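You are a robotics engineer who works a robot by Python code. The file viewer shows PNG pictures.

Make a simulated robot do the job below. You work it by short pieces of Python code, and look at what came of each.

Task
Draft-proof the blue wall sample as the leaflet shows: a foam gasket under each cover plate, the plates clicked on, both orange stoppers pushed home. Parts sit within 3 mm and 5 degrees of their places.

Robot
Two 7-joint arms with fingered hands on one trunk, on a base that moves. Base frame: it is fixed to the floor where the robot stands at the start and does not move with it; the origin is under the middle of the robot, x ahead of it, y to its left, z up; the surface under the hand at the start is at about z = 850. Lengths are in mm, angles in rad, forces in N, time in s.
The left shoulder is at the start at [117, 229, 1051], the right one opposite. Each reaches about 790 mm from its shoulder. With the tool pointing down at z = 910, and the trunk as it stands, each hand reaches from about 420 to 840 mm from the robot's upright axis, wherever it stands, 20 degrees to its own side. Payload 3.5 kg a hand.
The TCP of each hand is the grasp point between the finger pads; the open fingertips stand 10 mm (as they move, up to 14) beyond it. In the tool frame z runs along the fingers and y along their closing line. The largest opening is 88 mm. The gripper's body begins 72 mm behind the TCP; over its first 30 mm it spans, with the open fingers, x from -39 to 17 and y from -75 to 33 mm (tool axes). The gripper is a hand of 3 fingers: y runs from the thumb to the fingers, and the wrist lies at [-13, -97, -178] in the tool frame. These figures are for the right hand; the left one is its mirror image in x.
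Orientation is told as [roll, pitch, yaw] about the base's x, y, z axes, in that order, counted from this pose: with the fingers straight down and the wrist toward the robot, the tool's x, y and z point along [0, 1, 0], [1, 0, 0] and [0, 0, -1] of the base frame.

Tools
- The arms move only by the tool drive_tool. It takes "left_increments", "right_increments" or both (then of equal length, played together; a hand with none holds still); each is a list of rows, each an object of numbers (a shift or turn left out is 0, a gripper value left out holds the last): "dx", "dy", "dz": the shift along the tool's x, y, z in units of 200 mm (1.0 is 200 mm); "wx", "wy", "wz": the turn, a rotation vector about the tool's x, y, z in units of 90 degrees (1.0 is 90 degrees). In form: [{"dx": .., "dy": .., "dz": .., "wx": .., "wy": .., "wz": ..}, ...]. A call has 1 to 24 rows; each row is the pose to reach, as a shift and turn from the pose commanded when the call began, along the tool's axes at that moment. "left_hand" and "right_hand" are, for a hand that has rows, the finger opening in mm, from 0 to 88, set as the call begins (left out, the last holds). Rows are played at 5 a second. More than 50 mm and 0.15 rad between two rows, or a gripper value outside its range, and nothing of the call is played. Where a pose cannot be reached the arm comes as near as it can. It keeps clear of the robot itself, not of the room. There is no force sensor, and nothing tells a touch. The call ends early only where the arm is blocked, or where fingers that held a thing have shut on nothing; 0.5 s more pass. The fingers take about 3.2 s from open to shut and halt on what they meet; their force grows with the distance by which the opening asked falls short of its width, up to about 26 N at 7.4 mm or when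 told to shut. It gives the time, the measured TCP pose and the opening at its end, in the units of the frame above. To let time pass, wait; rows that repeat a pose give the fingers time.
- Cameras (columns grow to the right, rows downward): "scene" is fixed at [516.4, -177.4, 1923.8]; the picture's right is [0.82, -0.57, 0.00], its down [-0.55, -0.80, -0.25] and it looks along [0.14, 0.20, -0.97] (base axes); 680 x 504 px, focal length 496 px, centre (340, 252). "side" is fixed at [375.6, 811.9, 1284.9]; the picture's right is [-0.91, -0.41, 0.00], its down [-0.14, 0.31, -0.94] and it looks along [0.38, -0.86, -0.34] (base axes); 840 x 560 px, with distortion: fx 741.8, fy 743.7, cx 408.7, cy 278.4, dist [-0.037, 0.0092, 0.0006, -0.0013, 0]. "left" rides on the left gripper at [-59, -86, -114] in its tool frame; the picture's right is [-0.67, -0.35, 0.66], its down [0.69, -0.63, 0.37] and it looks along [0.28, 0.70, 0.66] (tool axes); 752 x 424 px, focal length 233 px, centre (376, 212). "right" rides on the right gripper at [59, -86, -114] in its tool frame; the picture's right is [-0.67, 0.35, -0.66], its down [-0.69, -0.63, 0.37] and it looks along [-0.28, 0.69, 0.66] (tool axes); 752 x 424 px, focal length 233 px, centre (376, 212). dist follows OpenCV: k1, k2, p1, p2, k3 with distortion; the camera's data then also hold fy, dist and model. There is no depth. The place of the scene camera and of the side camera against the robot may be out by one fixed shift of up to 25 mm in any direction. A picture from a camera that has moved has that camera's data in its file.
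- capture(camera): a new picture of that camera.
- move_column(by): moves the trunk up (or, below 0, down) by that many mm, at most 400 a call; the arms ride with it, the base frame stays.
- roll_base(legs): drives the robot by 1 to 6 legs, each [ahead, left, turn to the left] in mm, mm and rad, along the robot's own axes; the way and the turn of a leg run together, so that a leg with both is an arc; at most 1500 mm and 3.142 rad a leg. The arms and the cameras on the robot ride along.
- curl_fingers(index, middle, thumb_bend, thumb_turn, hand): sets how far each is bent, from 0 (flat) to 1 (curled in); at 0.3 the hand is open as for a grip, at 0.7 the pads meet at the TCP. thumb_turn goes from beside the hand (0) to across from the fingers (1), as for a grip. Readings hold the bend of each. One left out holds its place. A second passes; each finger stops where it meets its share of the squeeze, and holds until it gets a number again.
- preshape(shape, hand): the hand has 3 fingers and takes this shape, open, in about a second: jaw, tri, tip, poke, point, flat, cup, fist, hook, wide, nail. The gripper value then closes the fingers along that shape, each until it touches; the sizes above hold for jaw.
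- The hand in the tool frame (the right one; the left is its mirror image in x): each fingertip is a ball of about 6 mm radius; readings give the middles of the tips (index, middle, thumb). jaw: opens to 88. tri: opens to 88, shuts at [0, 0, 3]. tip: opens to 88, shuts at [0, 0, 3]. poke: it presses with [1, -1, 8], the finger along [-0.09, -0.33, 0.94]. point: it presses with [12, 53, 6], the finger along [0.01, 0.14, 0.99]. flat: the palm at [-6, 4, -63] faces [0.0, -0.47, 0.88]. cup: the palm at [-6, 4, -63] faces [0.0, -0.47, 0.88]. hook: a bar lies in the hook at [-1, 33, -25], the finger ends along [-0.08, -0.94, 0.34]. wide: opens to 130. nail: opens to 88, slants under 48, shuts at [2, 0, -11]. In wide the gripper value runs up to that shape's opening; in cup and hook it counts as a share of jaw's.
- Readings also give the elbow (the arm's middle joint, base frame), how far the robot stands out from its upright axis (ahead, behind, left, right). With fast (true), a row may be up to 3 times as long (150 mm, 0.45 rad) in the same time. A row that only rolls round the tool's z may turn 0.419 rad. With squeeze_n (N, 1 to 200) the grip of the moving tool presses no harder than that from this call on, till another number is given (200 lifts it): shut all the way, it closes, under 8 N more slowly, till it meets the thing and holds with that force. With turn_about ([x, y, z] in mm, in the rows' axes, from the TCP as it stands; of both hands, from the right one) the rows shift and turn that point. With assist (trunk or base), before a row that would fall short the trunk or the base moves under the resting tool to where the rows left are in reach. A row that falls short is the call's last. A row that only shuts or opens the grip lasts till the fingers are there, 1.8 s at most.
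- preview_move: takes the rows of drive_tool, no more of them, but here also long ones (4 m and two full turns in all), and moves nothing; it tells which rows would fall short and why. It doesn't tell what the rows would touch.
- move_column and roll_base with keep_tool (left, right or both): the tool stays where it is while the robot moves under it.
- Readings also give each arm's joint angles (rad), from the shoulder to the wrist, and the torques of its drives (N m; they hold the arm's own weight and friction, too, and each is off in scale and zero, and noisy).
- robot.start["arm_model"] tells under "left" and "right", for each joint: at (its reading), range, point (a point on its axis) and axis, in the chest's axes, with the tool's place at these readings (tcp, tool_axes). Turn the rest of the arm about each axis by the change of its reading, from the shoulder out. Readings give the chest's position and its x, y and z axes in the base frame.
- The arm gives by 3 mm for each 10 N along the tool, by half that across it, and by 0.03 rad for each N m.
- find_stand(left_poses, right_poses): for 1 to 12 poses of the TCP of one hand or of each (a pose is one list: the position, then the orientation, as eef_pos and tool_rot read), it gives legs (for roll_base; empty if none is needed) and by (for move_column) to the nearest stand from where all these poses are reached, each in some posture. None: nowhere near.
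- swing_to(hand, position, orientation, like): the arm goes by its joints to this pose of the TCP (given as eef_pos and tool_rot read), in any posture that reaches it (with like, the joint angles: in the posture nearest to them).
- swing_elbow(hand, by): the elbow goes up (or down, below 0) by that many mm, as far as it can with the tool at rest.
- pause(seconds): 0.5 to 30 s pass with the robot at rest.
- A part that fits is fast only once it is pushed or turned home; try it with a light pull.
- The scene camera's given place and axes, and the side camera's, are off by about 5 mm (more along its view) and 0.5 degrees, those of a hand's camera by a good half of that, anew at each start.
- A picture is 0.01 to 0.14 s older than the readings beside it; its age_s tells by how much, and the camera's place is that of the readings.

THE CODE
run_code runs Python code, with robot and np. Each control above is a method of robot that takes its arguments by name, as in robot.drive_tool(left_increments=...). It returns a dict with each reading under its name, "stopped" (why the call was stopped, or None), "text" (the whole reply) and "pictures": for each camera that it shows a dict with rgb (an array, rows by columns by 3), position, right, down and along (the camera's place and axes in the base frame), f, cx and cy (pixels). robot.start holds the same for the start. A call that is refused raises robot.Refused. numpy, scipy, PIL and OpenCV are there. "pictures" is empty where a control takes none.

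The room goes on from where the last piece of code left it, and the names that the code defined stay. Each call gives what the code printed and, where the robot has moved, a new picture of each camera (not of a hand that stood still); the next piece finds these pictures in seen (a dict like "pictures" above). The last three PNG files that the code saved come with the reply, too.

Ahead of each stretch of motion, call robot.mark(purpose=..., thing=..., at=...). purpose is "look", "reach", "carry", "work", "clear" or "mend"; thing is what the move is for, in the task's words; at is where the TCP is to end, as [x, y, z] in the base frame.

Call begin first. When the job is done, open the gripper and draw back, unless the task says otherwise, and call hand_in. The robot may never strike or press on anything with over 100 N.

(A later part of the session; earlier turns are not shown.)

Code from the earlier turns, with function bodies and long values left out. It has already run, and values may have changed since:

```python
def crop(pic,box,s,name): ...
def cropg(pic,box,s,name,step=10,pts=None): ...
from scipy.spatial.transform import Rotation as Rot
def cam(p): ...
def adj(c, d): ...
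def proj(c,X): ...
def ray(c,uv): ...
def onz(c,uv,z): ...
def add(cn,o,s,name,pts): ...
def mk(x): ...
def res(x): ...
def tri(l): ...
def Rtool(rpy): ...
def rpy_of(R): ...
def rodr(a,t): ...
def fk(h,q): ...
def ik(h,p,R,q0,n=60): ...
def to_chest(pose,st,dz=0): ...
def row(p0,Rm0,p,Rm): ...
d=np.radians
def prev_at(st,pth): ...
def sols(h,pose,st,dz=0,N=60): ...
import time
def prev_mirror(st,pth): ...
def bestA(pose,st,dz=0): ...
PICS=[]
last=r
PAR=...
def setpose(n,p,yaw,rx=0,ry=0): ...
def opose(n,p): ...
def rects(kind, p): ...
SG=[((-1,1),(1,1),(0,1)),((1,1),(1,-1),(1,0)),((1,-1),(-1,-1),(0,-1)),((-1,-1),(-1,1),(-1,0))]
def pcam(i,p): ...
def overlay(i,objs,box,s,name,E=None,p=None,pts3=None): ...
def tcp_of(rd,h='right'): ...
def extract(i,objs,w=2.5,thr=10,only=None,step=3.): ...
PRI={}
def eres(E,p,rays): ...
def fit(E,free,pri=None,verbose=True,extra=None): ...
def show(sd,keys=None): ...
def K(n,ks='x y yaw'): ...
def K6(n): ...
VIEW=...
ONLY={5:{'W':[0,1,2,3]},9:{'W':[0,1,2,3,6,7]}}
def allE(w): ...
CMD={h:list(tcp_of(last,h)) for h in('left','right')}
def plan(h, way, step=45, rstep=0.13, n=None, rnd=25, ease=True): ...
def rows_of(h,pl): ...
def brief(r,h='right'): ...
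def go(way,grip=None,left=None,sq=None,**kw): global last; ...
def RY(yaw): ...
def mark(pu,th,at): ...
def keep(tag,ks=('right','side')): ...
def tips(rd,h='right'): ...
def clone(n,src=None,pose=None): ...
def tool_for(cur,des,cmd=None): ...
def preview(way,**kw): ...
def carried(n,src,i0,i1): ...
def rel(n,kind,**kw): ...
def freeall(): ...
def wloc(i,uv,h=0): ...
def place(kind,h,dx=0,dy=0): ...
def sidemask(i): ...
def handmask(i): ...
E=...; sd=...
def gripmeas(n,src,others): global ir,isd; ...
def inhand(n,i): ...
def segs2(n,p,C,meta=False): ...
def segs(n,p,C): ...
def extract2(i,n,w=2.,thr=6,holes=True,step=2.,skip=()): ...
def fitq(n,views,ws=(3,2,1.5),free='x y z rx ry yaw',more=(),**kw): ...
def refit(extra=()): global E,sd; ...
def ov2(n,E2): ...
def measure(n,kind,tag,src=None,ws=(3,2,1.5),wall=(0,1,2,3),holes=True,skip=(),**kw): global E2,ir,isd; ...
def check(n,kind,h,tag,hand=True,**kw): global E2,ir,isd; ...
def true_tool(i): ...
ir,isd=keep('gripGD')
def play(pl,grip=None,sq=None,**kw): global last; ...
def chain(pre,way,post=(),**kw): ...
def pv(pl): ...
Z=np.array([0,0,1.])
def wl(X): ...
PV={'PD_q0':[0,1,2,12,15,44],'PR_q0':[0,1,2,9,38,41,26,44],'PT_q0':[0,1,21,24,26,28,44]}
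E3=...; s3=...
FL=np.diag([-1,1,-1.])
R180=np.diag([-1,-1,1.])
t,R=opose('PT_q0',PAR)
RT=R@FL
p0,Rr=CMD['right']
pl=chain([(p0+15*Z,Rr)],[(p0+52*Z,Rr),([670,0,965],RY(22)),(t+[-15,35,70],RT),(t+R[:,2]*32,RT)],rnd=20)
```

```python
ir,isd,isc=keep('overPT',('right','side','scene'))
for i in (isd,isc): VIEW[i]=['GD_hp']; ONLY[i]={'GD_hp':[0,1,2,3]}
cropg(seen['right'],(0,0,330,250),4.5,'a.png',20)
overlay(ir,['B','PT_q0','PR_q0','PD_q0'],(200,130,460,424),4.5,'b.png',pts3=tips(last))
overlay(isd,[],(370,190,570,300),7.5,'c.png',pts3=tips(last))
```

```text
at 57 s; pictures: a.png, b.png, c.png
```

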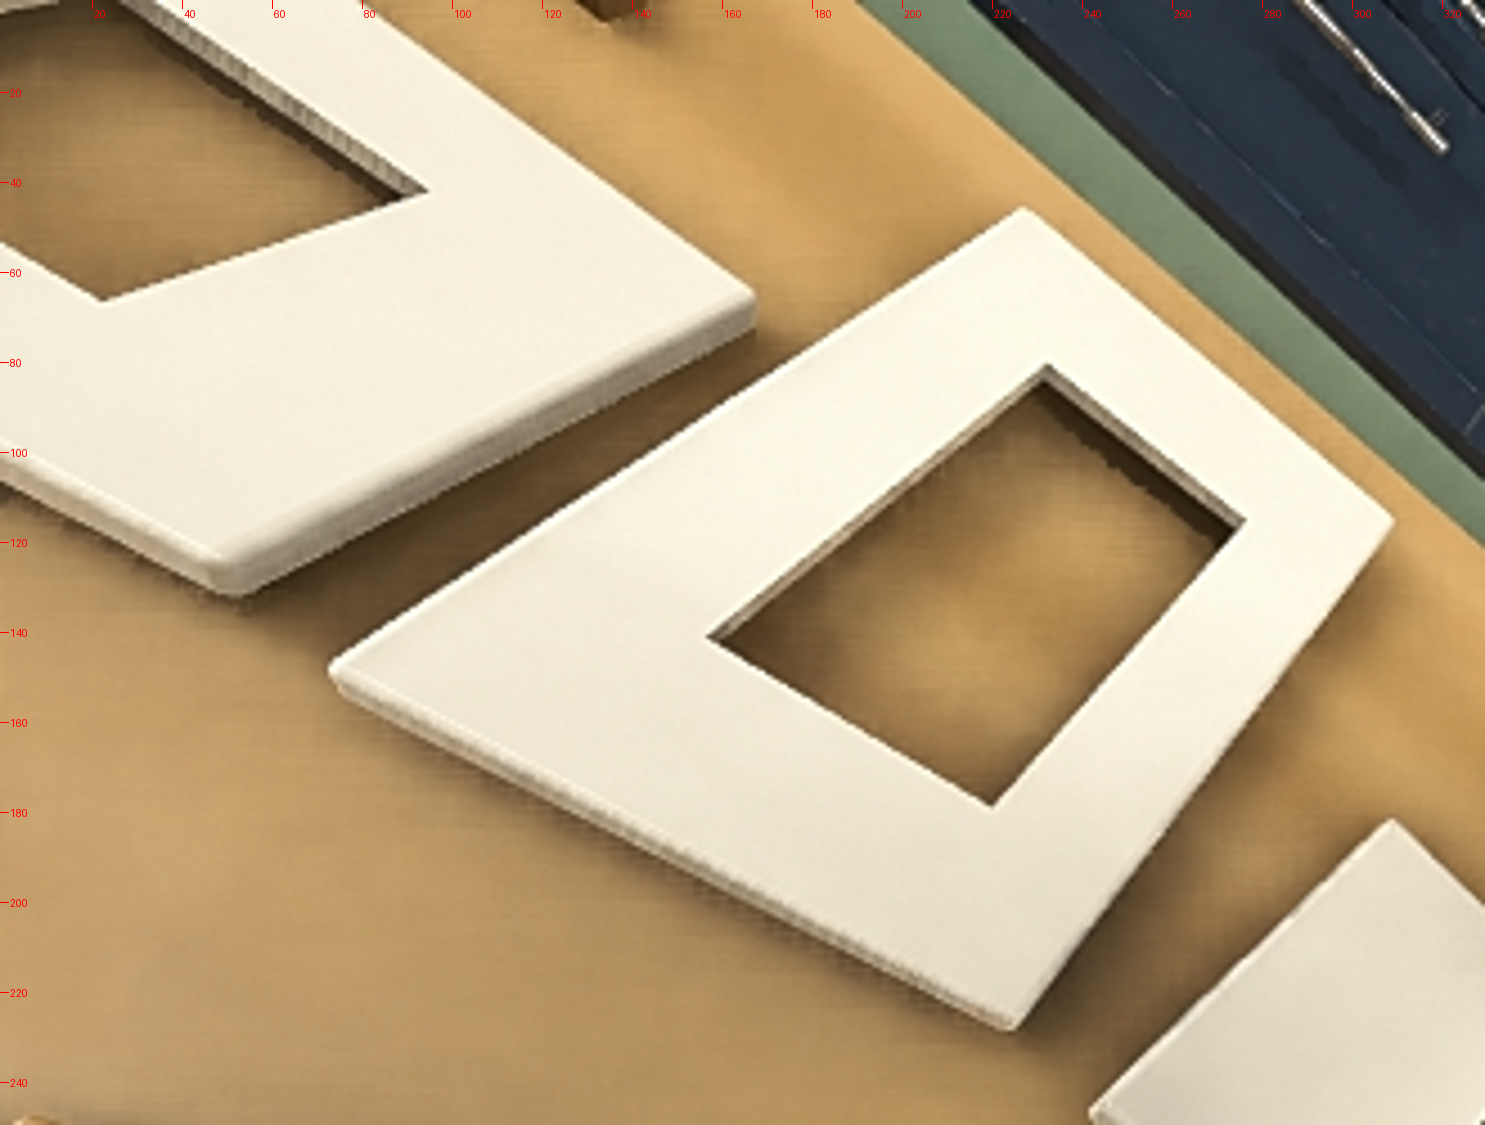

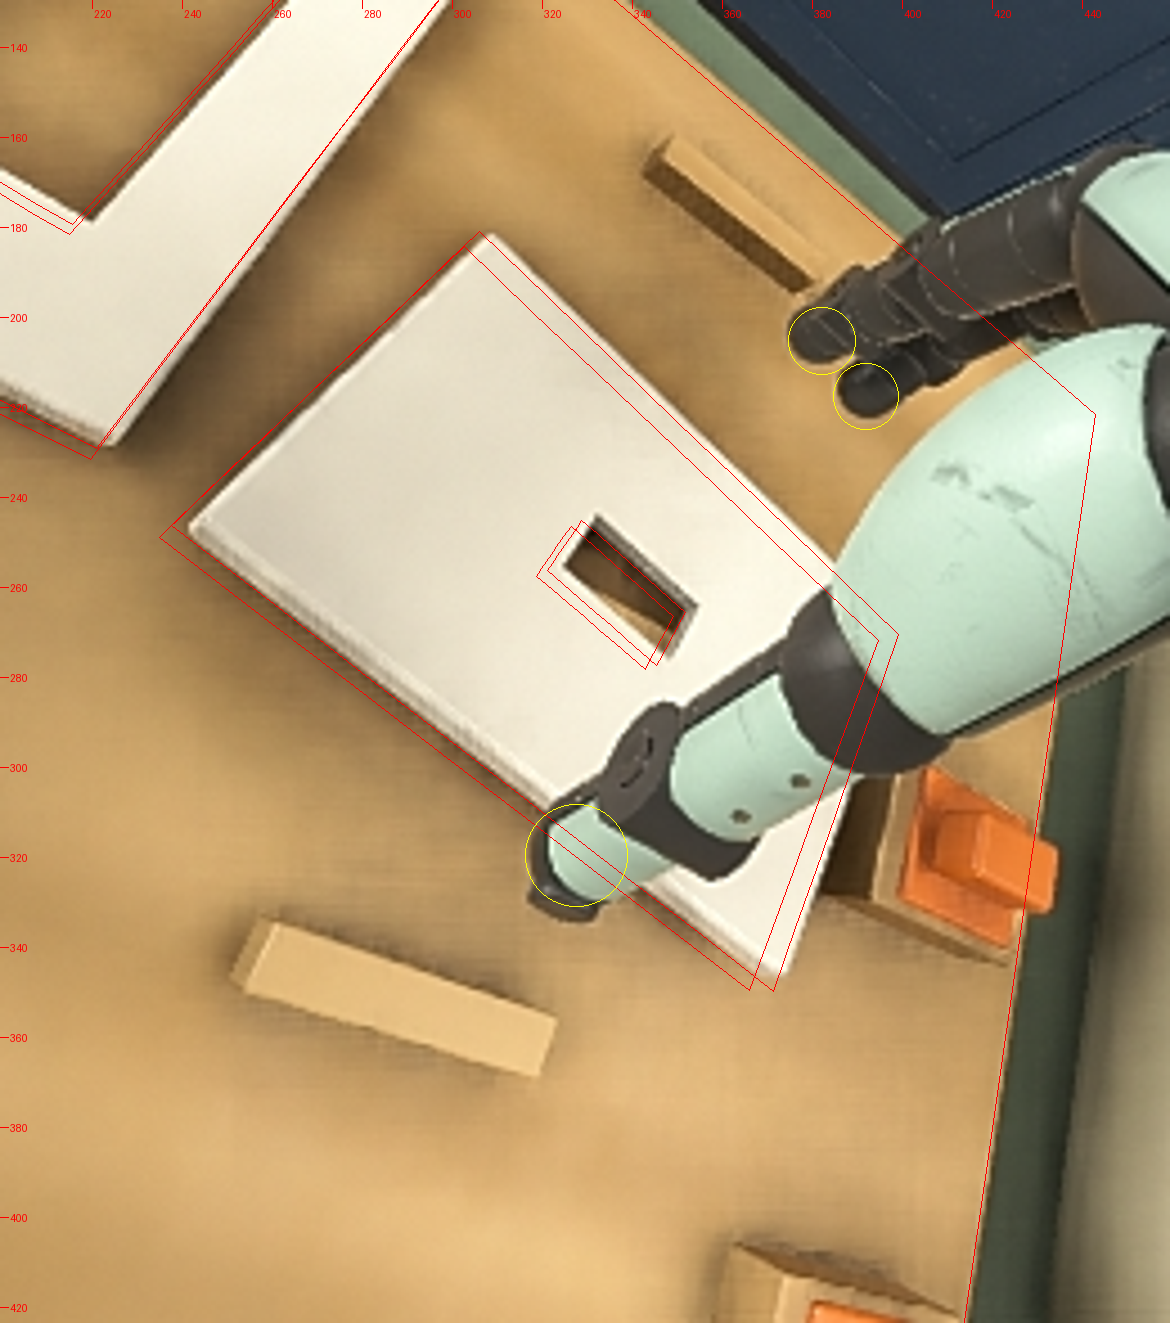

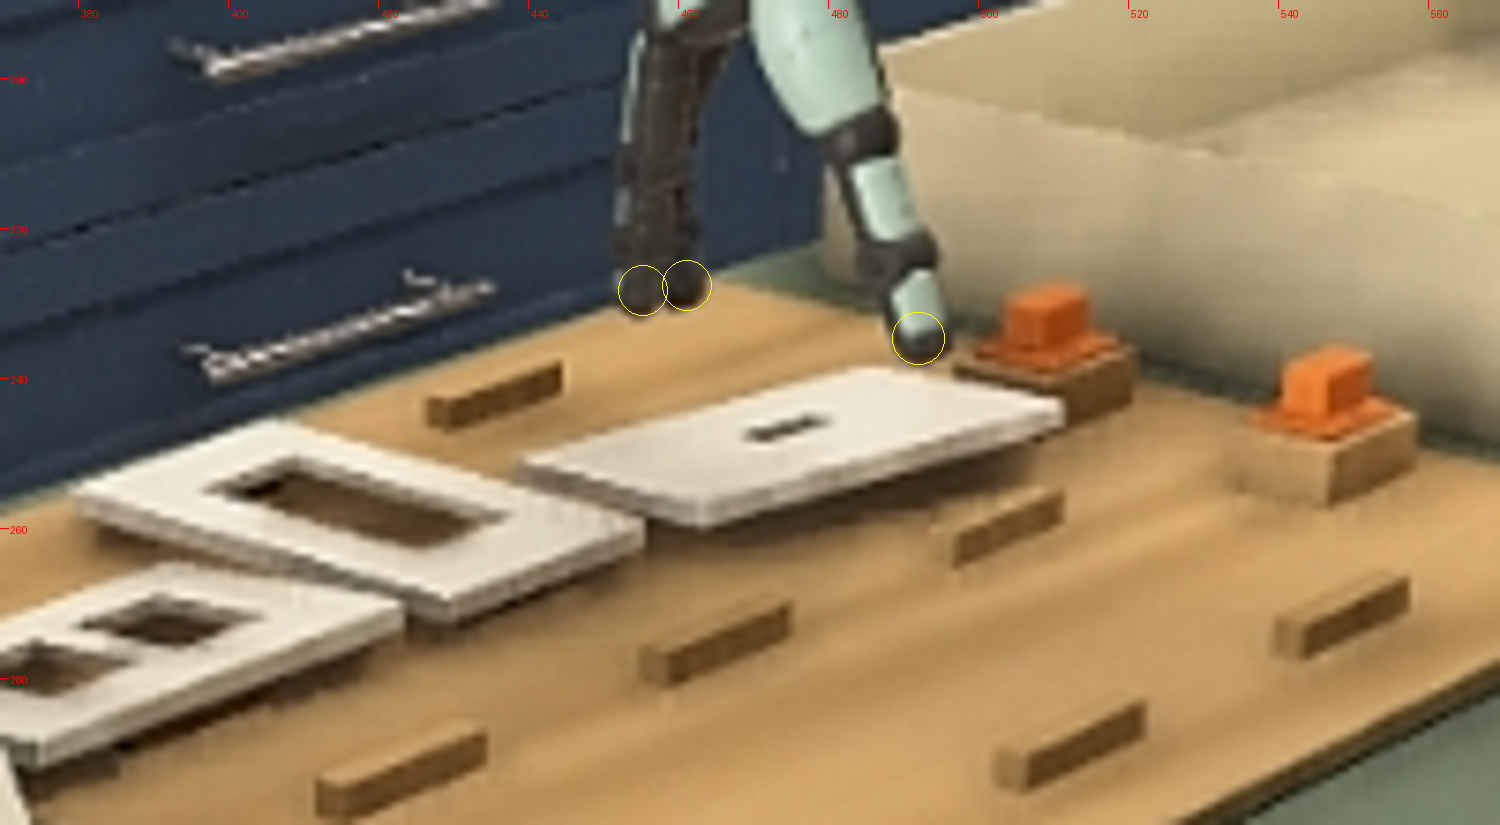

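```python
PAR['pr']=1.8; PRI['pr']=(1.8,.7); PAR['pTh']=3.
def segs2(n,p,C,meta=False):
    t,R=opose(n,p); Cl=R.T@(C-t); out=[]; mt=[]
    for (cx,cy,L,W,zt,zb,hole) in rects(n.split('_')[0],p):
        if n[0]=='G': zb=-p['gT2']
        for a,b,nn in SG:
            A=(cx+a[0]*L/2,cy+a[1]*W/2); B=(cx+b[0]*L/2,cy+b[1]*W/2); sg=-1 if hole else 1
            dist=((Cl[0]-A[0])*nn[0]+(Cl[1]-A[1])*nn[1])*sg; front=dist>0; o=0; z0=zt
            if n[0]=='P' and not hole:
                ph=np.arctan2(-dist,Cl[2]); r_=p['pr']; front=ph<-.12
                if ph>0: o=-r_+r_*np.cos(ph); z0=-r_+r_*np.sin(ph)
                elif not front: z0=zb
                else: o=-.3*r_; z0=-.3*r_
            out.append([[A[0]+o*nn[0],A[1]+o*nn[1],z0],[B[0]+o*nn[0],B[1]+o*nn[1],z0]]); out.append([[A[0],A[1],zb],[B[0],B[1],zb]])
            if meta: mt+=[(front,R@np.array([nn[0]*sg,nn[1]*sg,0]),hole)]*2
    o=np.array(out)@R.T+t
    return (o,mt) if meta else o
_ex2=extract2
def extract2(i,n,w=2.,thr=6,holes=True,step=2.,skip=()):
    if n[0]=='P':
        mt=segs2(n,PAR,pcam(i,PAR)['C'],True)[1]; skip=list(skip)+[j for j in range(4) if mt[2*j][0]]
    return _ex2(i,n,w,thr,holes,step,skip)
PV={'PD_q0':[0,1,2,12,15,ir,isd],'PR_q0':[0,1,2,9,38,41,26,ir,isd],'PT_q0':[0,1,21,24,26,28,ir,isd]}
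VIEW[ir]=['B']
for n in PV: PAR[n+'.z']+=1.5
def refit(ws=(2,1.6)):
    global E,sd
    for w in ws:
        E=allE(min(w,2))+[e for n,v in PV.items() for i in v for e in extract2(i,n,w,thr=15,step=3)]; ob=sorted({n for o in VIEW.values() for n in o if '_' in n})
        sd=fit(E,freeall()+[k for n in ob for k in K(n,'x y z yaw')]+[k for n in PV for k in K(n,'x y z rx ry yaw')]+'pL pW pRl pRw pDl pDw pTl pTw pr'.split(),verbose=w<2)
t0=time.time(); refit((4,2.5,1.6)); print(time.time()-t0)
show(sd,['right','W','B','dims',f'pic{ir}']+list(PV))
for n in PV:
    t,R=opose(n,PAR); print(n,[((t+R@np.array([a*57,b*35,0]))[2]-PAR['B.z']).round(1) for a,b in((-1,1),(1,1),(1,-1),(-1,-1))])
for n,k in (('GR_hp','R'),('GT_hp','T'),('GD_hp','D')): rel(n,k)
overlay(ir,['B','PT_q0','PR_q0','PD_q0'],(0,0,460,424),3,'b.png',E,pts3=tips(last))
```

```text
n 10146 median |r| 0.092 >1px 0.012
24.233471155166626
right 0=-0.57(1.02) 1=2.40(0.56) 2=-2.34(1.02) 3=0.17(0.04) 4=0.09(0.05) 5=0.22(0.04)
W x=689.39(0.41) y=255.52(0.42) z=897.12(1.47) yaw=-15.83(0.05)
B x=757.61(0.41) y=-297.72(0.43) z=858.03(1.48) yaw=-18.16(0.04)
dims gz=870.31(1.47) gL=104.21(0.10) gW=58.81(0.08) gT=-0.00(0.09) gRl=67.17(0.24) gRw=34.33(0.18) gDl=29.28(0.07) gDw=34.35(0.09) gDo=19.49(0.04) gTl=25.26(0.25) gTw=11.95(0.21) wL=179.67(0.18) wW=300.09(0.31) bL=309.62(0.36) bW=399.74(0.45) pL=114.20(0.21) pW=70.03(0.17) pRl=66.41(0.22) pRw=33.62(0.12) pDl=28.63(0.14) pDw=33.82(0.17) pTl=24.63(0.16) pTw=11.50(0.15) pr=1.35(0.20)
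pic49 0=-0.25(0.38) 1=0.11(0.43) 2=-0.03(0.37) 3=0.03(0.08) 4=0.05(0.08) 5=0.05(0.06)
PD_q0 x=854.26(0.42) y=-185.27(0.39) z=868.63(1.48) rx=-5.67(0.18) ry=0.09(0.13) yaw=-108.08(0.19)
PR_q0 x=839.83(0.42) y=-287.85(0.38) z=871.04(1.49) rx=0.05(0.18) ry=-0.16(0.12) yaw=-18.13(0.11)
PT_q0 x=767.75(0.40) y=-380.85(0.38) z=870.90(1.48) rx=-6.71(0.18) ry=-1.40(0.13) yaw=-120.12(0.20)
PD_q0 [np.float64(7.2), np.float64(7.0), np.float64(14.0), np.float64(14.1)]
PR_q0 [np.float64(12.9), np.float64(13.2), np.float64(13.1), np.float64(12.8)]
PT_q0 [np.float64(7.4), np.float64(10.2), np.float64(18.3), np.float64(15.6)]
GR_hp rel. to place [ 0.13 -0.48  2.85] rot [0.   0.   0.53]
GT_hp rel. to place [-0.48 -0.22  2.81] rot [0.   0.   0.19]
GD_hp rel. to place [ 0.36 -0.26  2.78] rot [0.   0.   0.07]
at 57 s; pictures: b.png
```

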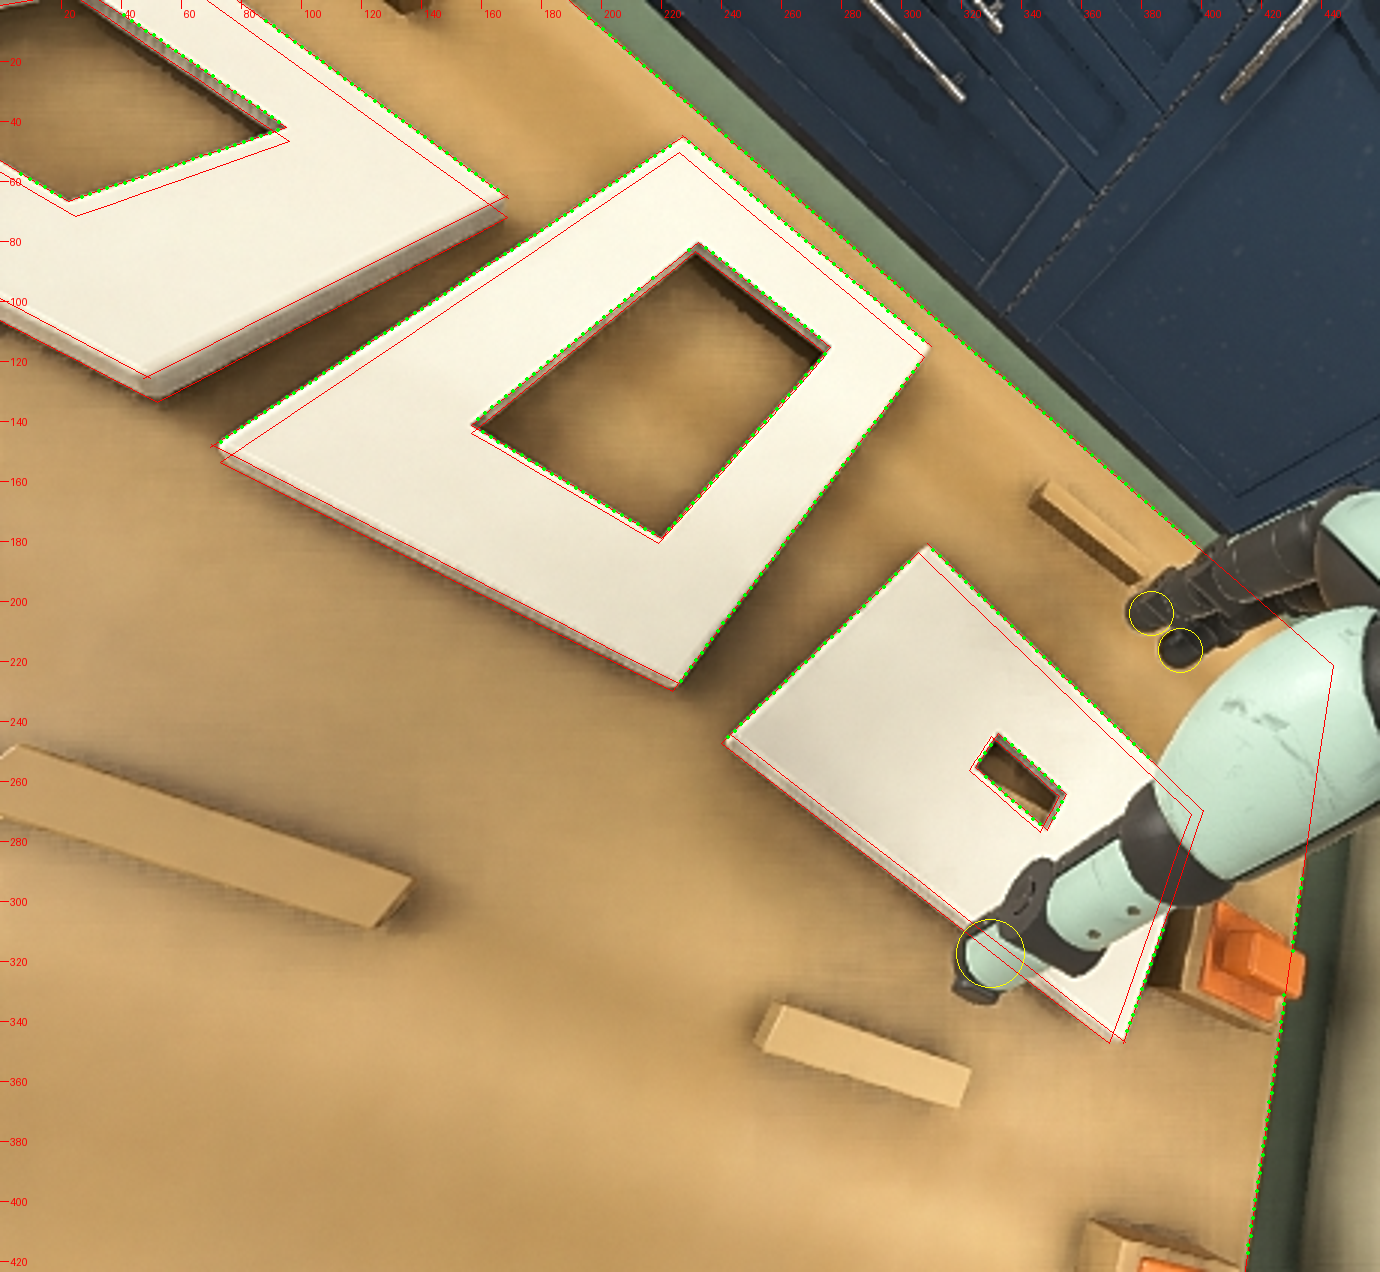

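```python
# fixed camera-to-tool mount, averaged over all pictures
Ms=[];ts_=[]
for i,a in enumerate(PICS):
    if a[1]=='right':
        c=cam(a[2]); tp,TR=tcp_of(a[3]); ts_.append(c['R']@(tp-c['C'])); Ms.append(c['R']@TR)
print(np.std(ts_,0)); MT=np.mean(ts_,0); MR=Rot.from_matrix(Ms).mean().as_matrix()
def true_tool(i):
    c=pcam(i,PAR); dd=np.array([PAR[f'right.{j}'] for j in range(6)]); Rn=Rot.from_rotvec(np.radians(dd[3:])).as_matrix().T@c['R']; Cn=c['C']-Rn.T@dd[:3]
    return Cn+Rn.T@MT,Rn.T@MR
def inhand(n,i):
    tp,TR=true_tool(i); t,R=opose(n,PAR); v=TR.T@(t-tp); e=Rot.from_matrix((TR@FL).T@R).as_euler('xyz',degrees=True); print(n,'in tool',v,'rot',e); return v,e
for i in (15,24,28,41): print(i,true_tool(i)[0][2]-PAR['gz'])
for i in (36,45,47): print(i,true_tool(i)[0][2]-PAR['W.z'])
def aim(p,R): return tool_for(true_tool(ir),(np.array(p,float),R))
t,R=opose('PT_q0',PAR); Rg=R@rodr([1,0,0],d(1.4))@FL; print(np.degrees(rpy_of(Rg)))
pg=t+R@np.array([-.7,0,1.3])
print('finger plane height',(pg+Rg@[-2,41,0])[2]-PAR['B.z'],(pg+Rg@[-2,46.5,0])[2]-PAR['B.z'])
r=play([aim(pg+R[:,2]*h,Rg) for h in (22,10,3,0)])
```

```text
[0.71 0.8  0.89]
15 1.351179894200527
24 3.8423477816513696
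28 1.3807789212301032
41 1.6386313728535242
36 11.236029087733414
45 10.447480293748413
47 9.816055754824674
[ -1.41   5.31 -30.25]
finger plane height 10.397167699011106 9.8883931999369
t 59.3 stopped None pos [ 769.2 -378.9  873.1] rpy [ -1.43   5.33 -30.37] err [ 0.14 -0.67  0.7 ] [ 0.15 -0.14  0.14] w 81.1 tips [[4.5, 46.8, 2.9], [-8.5, 47.1, 2.3], [0.5, -47.9, 2.8]] 
   q [2.335, 2.103, -2.19, 1.703, 1.641, -1.248, 1.227] tau [3.7, -4.59, 6.41, -0.78, -0.28, 0.07, 0.06] elbow [410.5, -379.1, 1098.5] chest [241.2, 124.8, 1030.4]
at 59 s; pictures: scene, right, side
```

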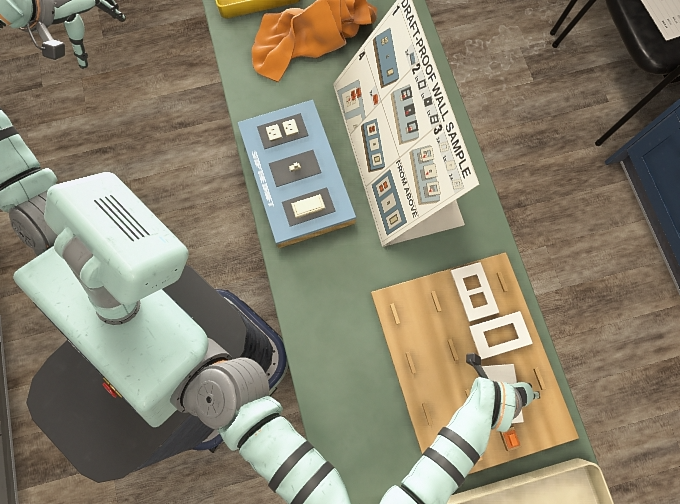

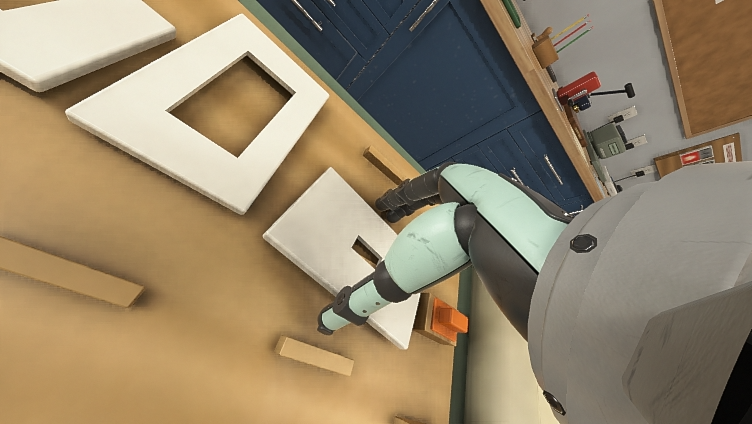

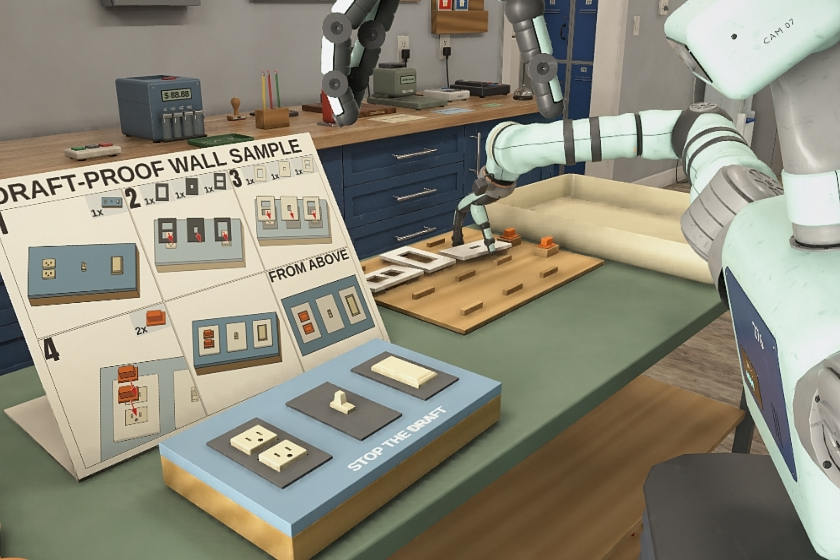

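```python
def locate(tag,objs,ws=(3,1.8)):
    global ir,isd
    ir,isd=keep(tag)
    for w in ws: s1=fit(extract(ir,['B'],w)+[e for n in objs for e in extract2(ir,n,w,thr=15)],K6(f'pic{ir}'),verbose=False)
    show(s1)
locate('atPT',list(PV)); inhand('PT_q0',ir); tp,TR=true_tool(ir); print('finger plane height',(tp+TR@[-2,41,0])[2]-PAR['B.z'])
overlay(ir,['PT_q0'],(250,140,450,360),5,'a.png',pts3=tips(last))
```

```text
pic52 0=0.82(0.16) 1=-0.06(0.16) 2=0.73(0.10) 3=-0.06(0.05) 4=-0.08(0.05) 5=-0.05(0.03)
PT_q0 in tool [-2.1   0.69  2.53] rot [-1.41  0.05  0.11]
finger plane height 11.66466638925101
at 59 s; pictures: a.png
```

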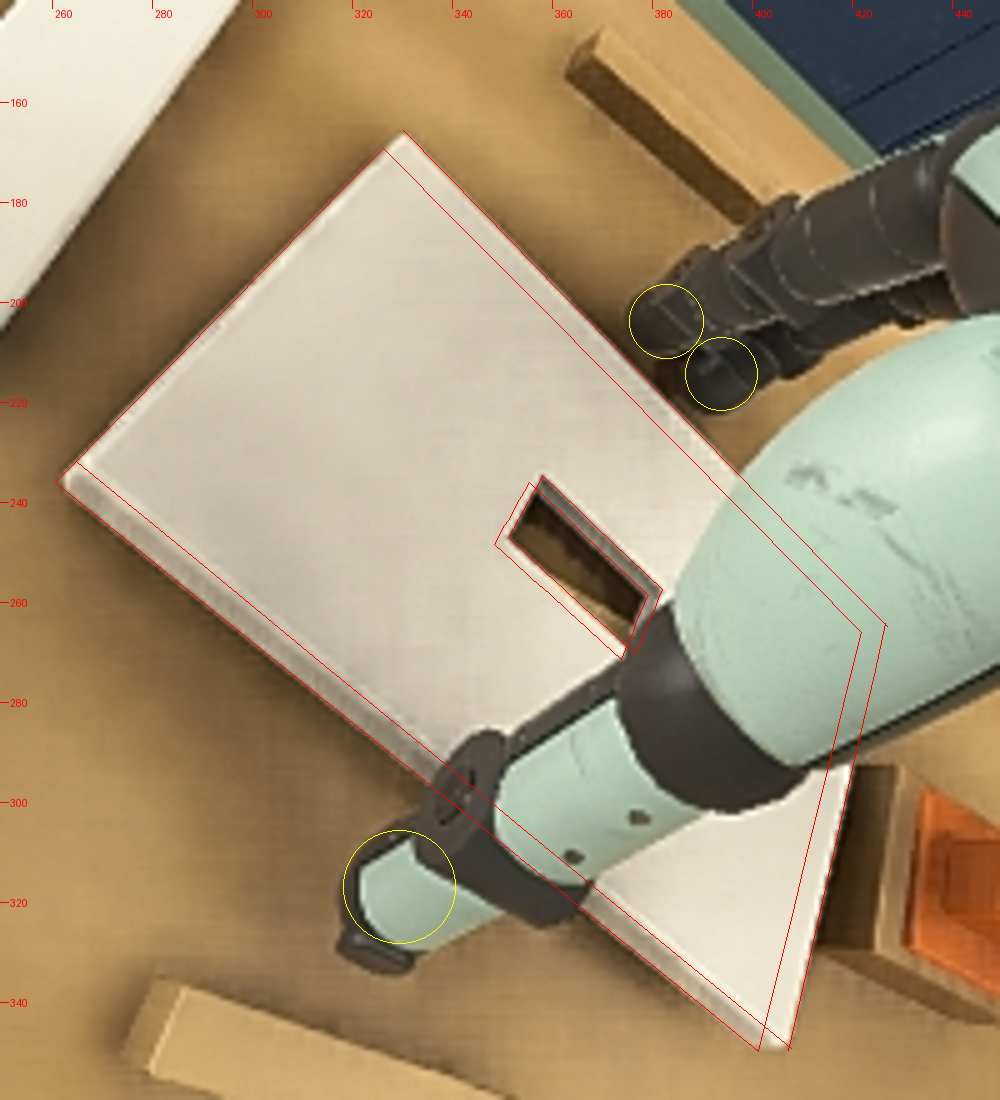

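```python
p0,Rr=CMD['right']; p1=p0+Rr@np.array([-.8,0,1.8])
r=play([(p1,Rr),(p1,Rr)],grip=0,sq=7.5)
```

```text
t 60.2 stopped None pos [ 770.2 -379.   871.6] rpy [ -1.49   5.21 -30.19] err [ 1.72 -0.12  0.97] [ 0.04 -0.21  0.32] w 66.6 tips [[5.0, 38.5, 3.0], [-9.1, 42.3, 3.3], [0.1, -40.9, 1.6]] 
   q [2.334, 2.105, -2.194, 1.705, 1.634, -1.241, 1.227] tau [3.11, -4.14, 5.14, -0.22, 0.06, -0.06, 0.03] elbow [410.5, -379.1, 1098.5] chest [241.2, 124.9, 1030.4]
at 60 s; pictures: scene, right, side
```

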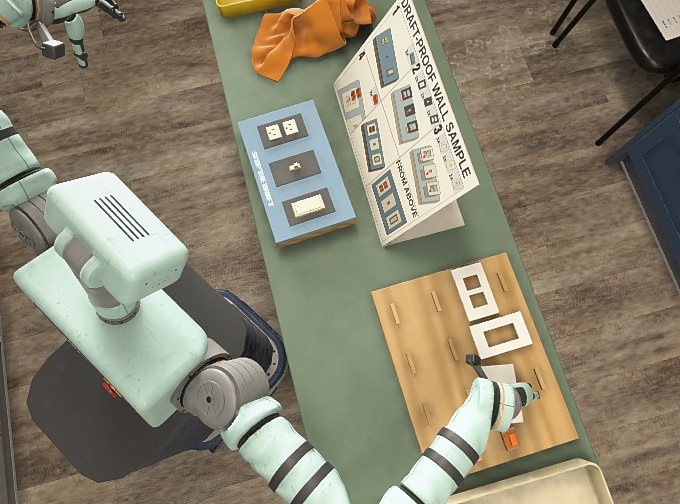

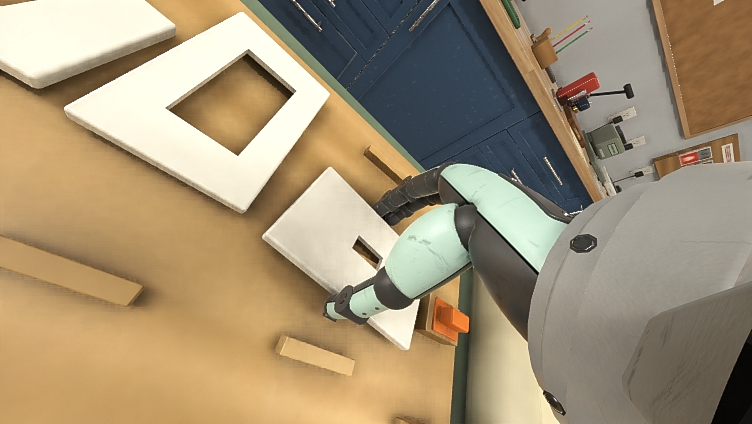

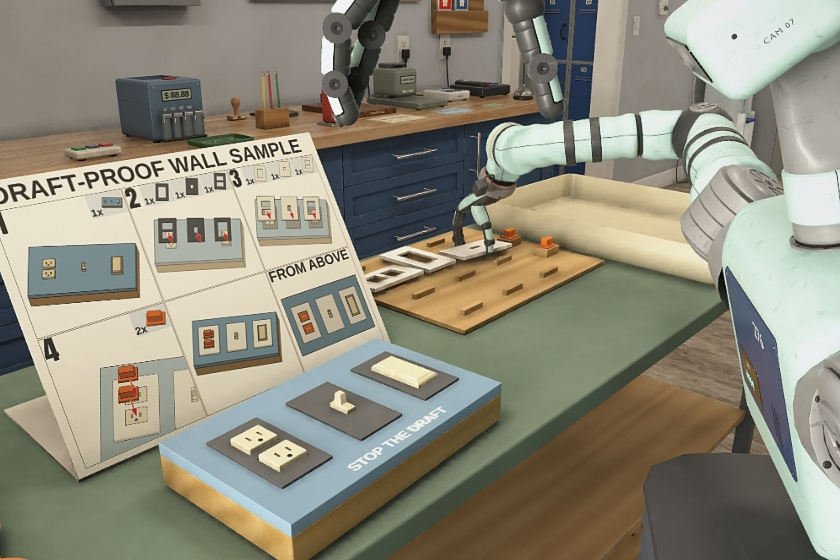

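```python
locate('gripPT',['PR_q0','PD_q0']); clone('PT_q','PT_q0'); E2,s2=fitq('PT_q',[ir,isd],(4,3,2,1.5),thr=15); show(s2); inhand('PT_q',ir)
tp,TR=true_tool(ir); print('finger plane height',(tp+TR@[-2,41,0])[2]-PAR['B.z'])
ov2('PT_q',E2)
```

```text
pic54 0=0.32(0.20) 1=-0.01(0.17) 2=-0.22(0.14) 3=0.02(0.06) 4=-0.02(0.06) 5=0.01(0.05)
n 152 median |r| 0.093 >1px 0.0
PT_q x=767.12(0.16) y=-380.60(0.16) z=870.78(0.24) rx=-6.75(0.42) ry=-1.27(0.30) yaw=-119.71(0.28)
PT_q in tool [-1.94 -0.02  1.39] rot [-1.65  0.13  0.46]
finger plane height 10.497509972537046
at 60 s; pictures: a.png, b.png
```

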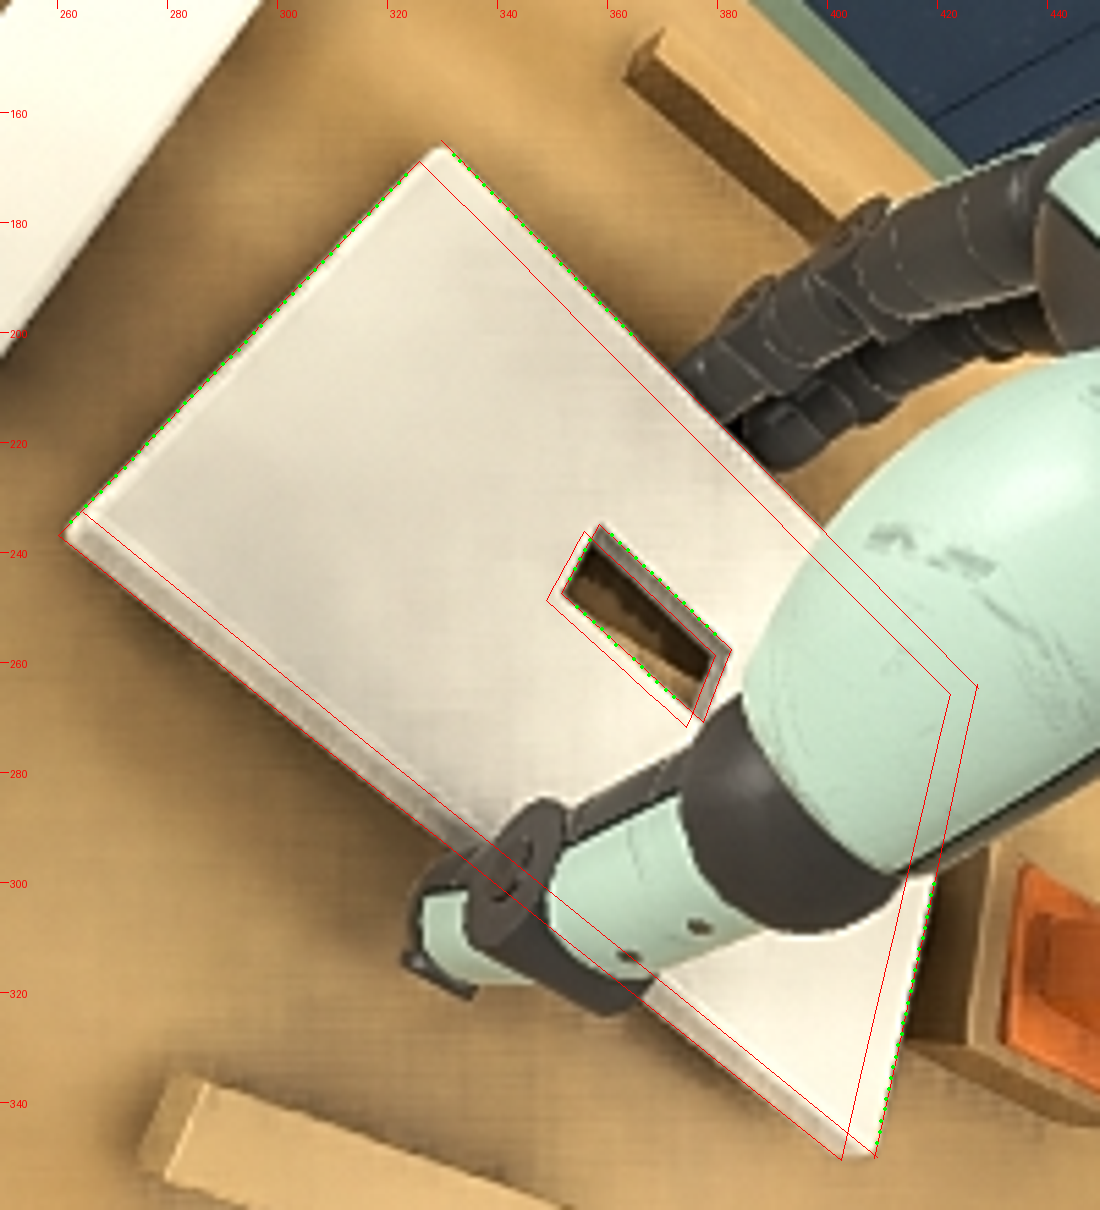

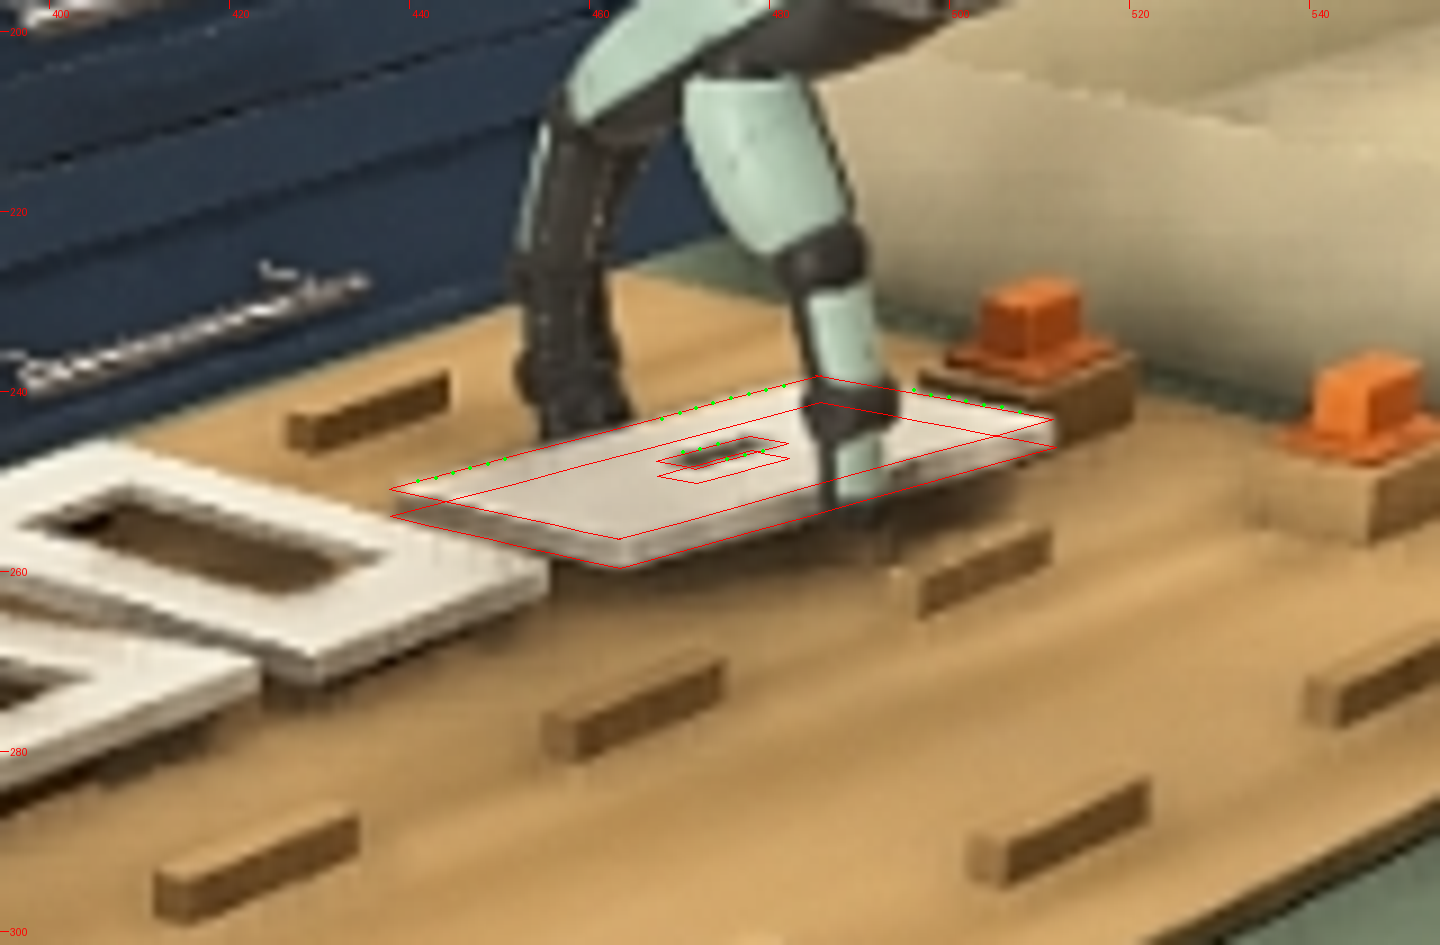

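```python
p0,Rr=CMD['right']
mark('carry','cover plate for the toggle switch',place('T',10)[0])
r=play([(p0+h*Z,Rr) for h in (.8,1.6,3,7,14,24)])
```

```text
t 61.9 stopped None pos [ 767.5 -379.7  895. ] rpy [ -1.38   5.39 -30.14] err [-0.98 -0.82  0.37] [ 0.22 -0.12  0.37] w 68.2 tips [[5.5, 38.3, 4.2], [-9.5, 38.5, 2.7], [0.4, -39.7, 3.4]] 
   q [2.342, 2.119, -2.122, 1.696, 1.689, -1.332, 1.213] tau [4.67, -4.72, 6.62, -0.99, -0.2, 0.08, 0.03] elbow [407.0, -381.1, 1097.1] chest [241.3, 124.8, 1030.4]
at 62 s; pictures: scene, right, side
```

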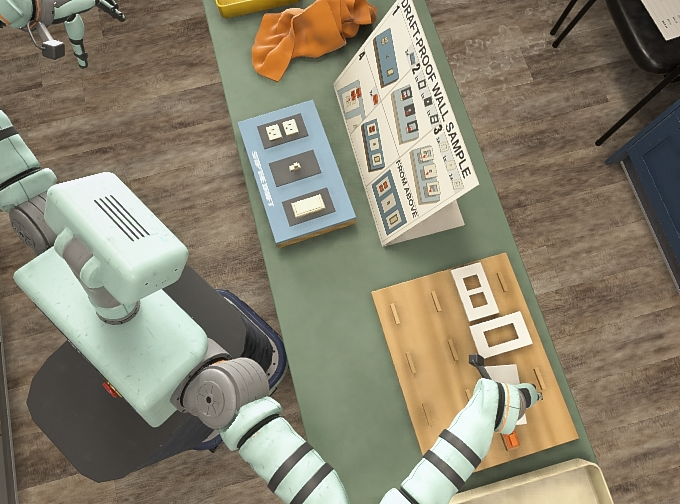

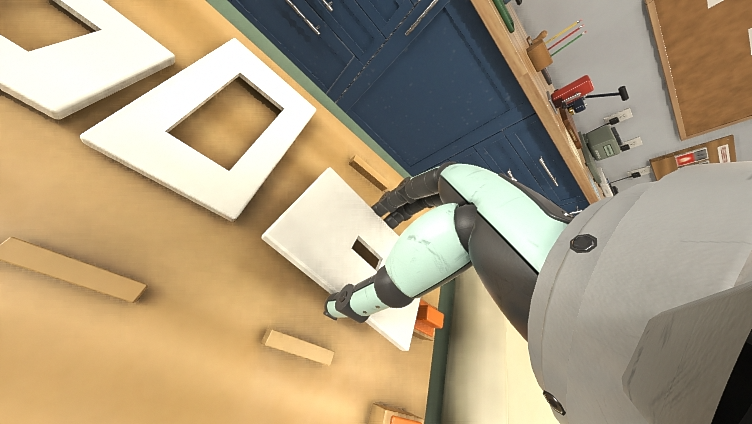

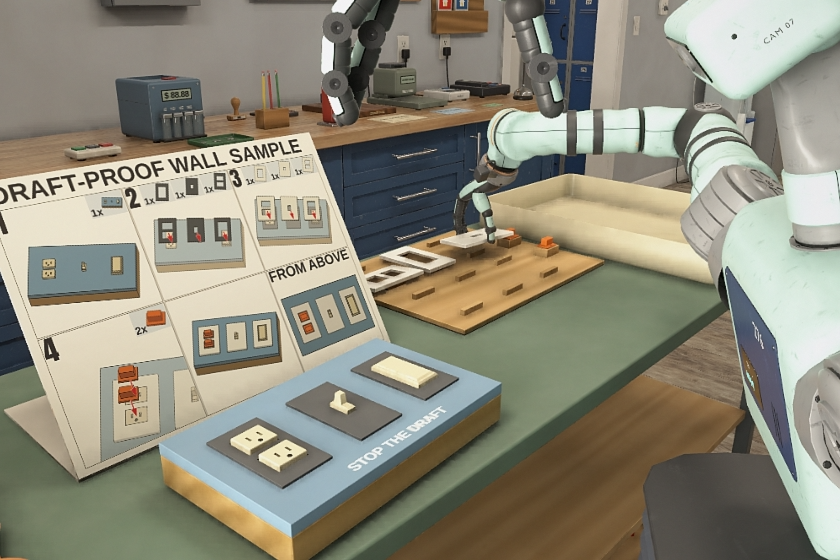

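```python
i0=ir; locate('liftPT',['PR_q0','PD_q0']); carried('PT_q','PT_q',i0,ir); E2,s2=fitq('PT_q',[ir,isd],(5,3,2,1.5),thr=15); inhand('PT_q',ir)
ov2('PT_q',E2)
```

```text
pic56 0=-1.16(0.22) 1=0.33(0.18) 2=-0.09(0.16) 3=-0.09(0.05) 4=0.03(0.07) 5=0.03(0.05)
n 154 median |r| 0.067 >1px 0.0
PT_q in tool [-1.82 -0.2   1.71] rot [-1.76 -0.34  0.19]
at 62 s; pictures: a.png, b.png
```

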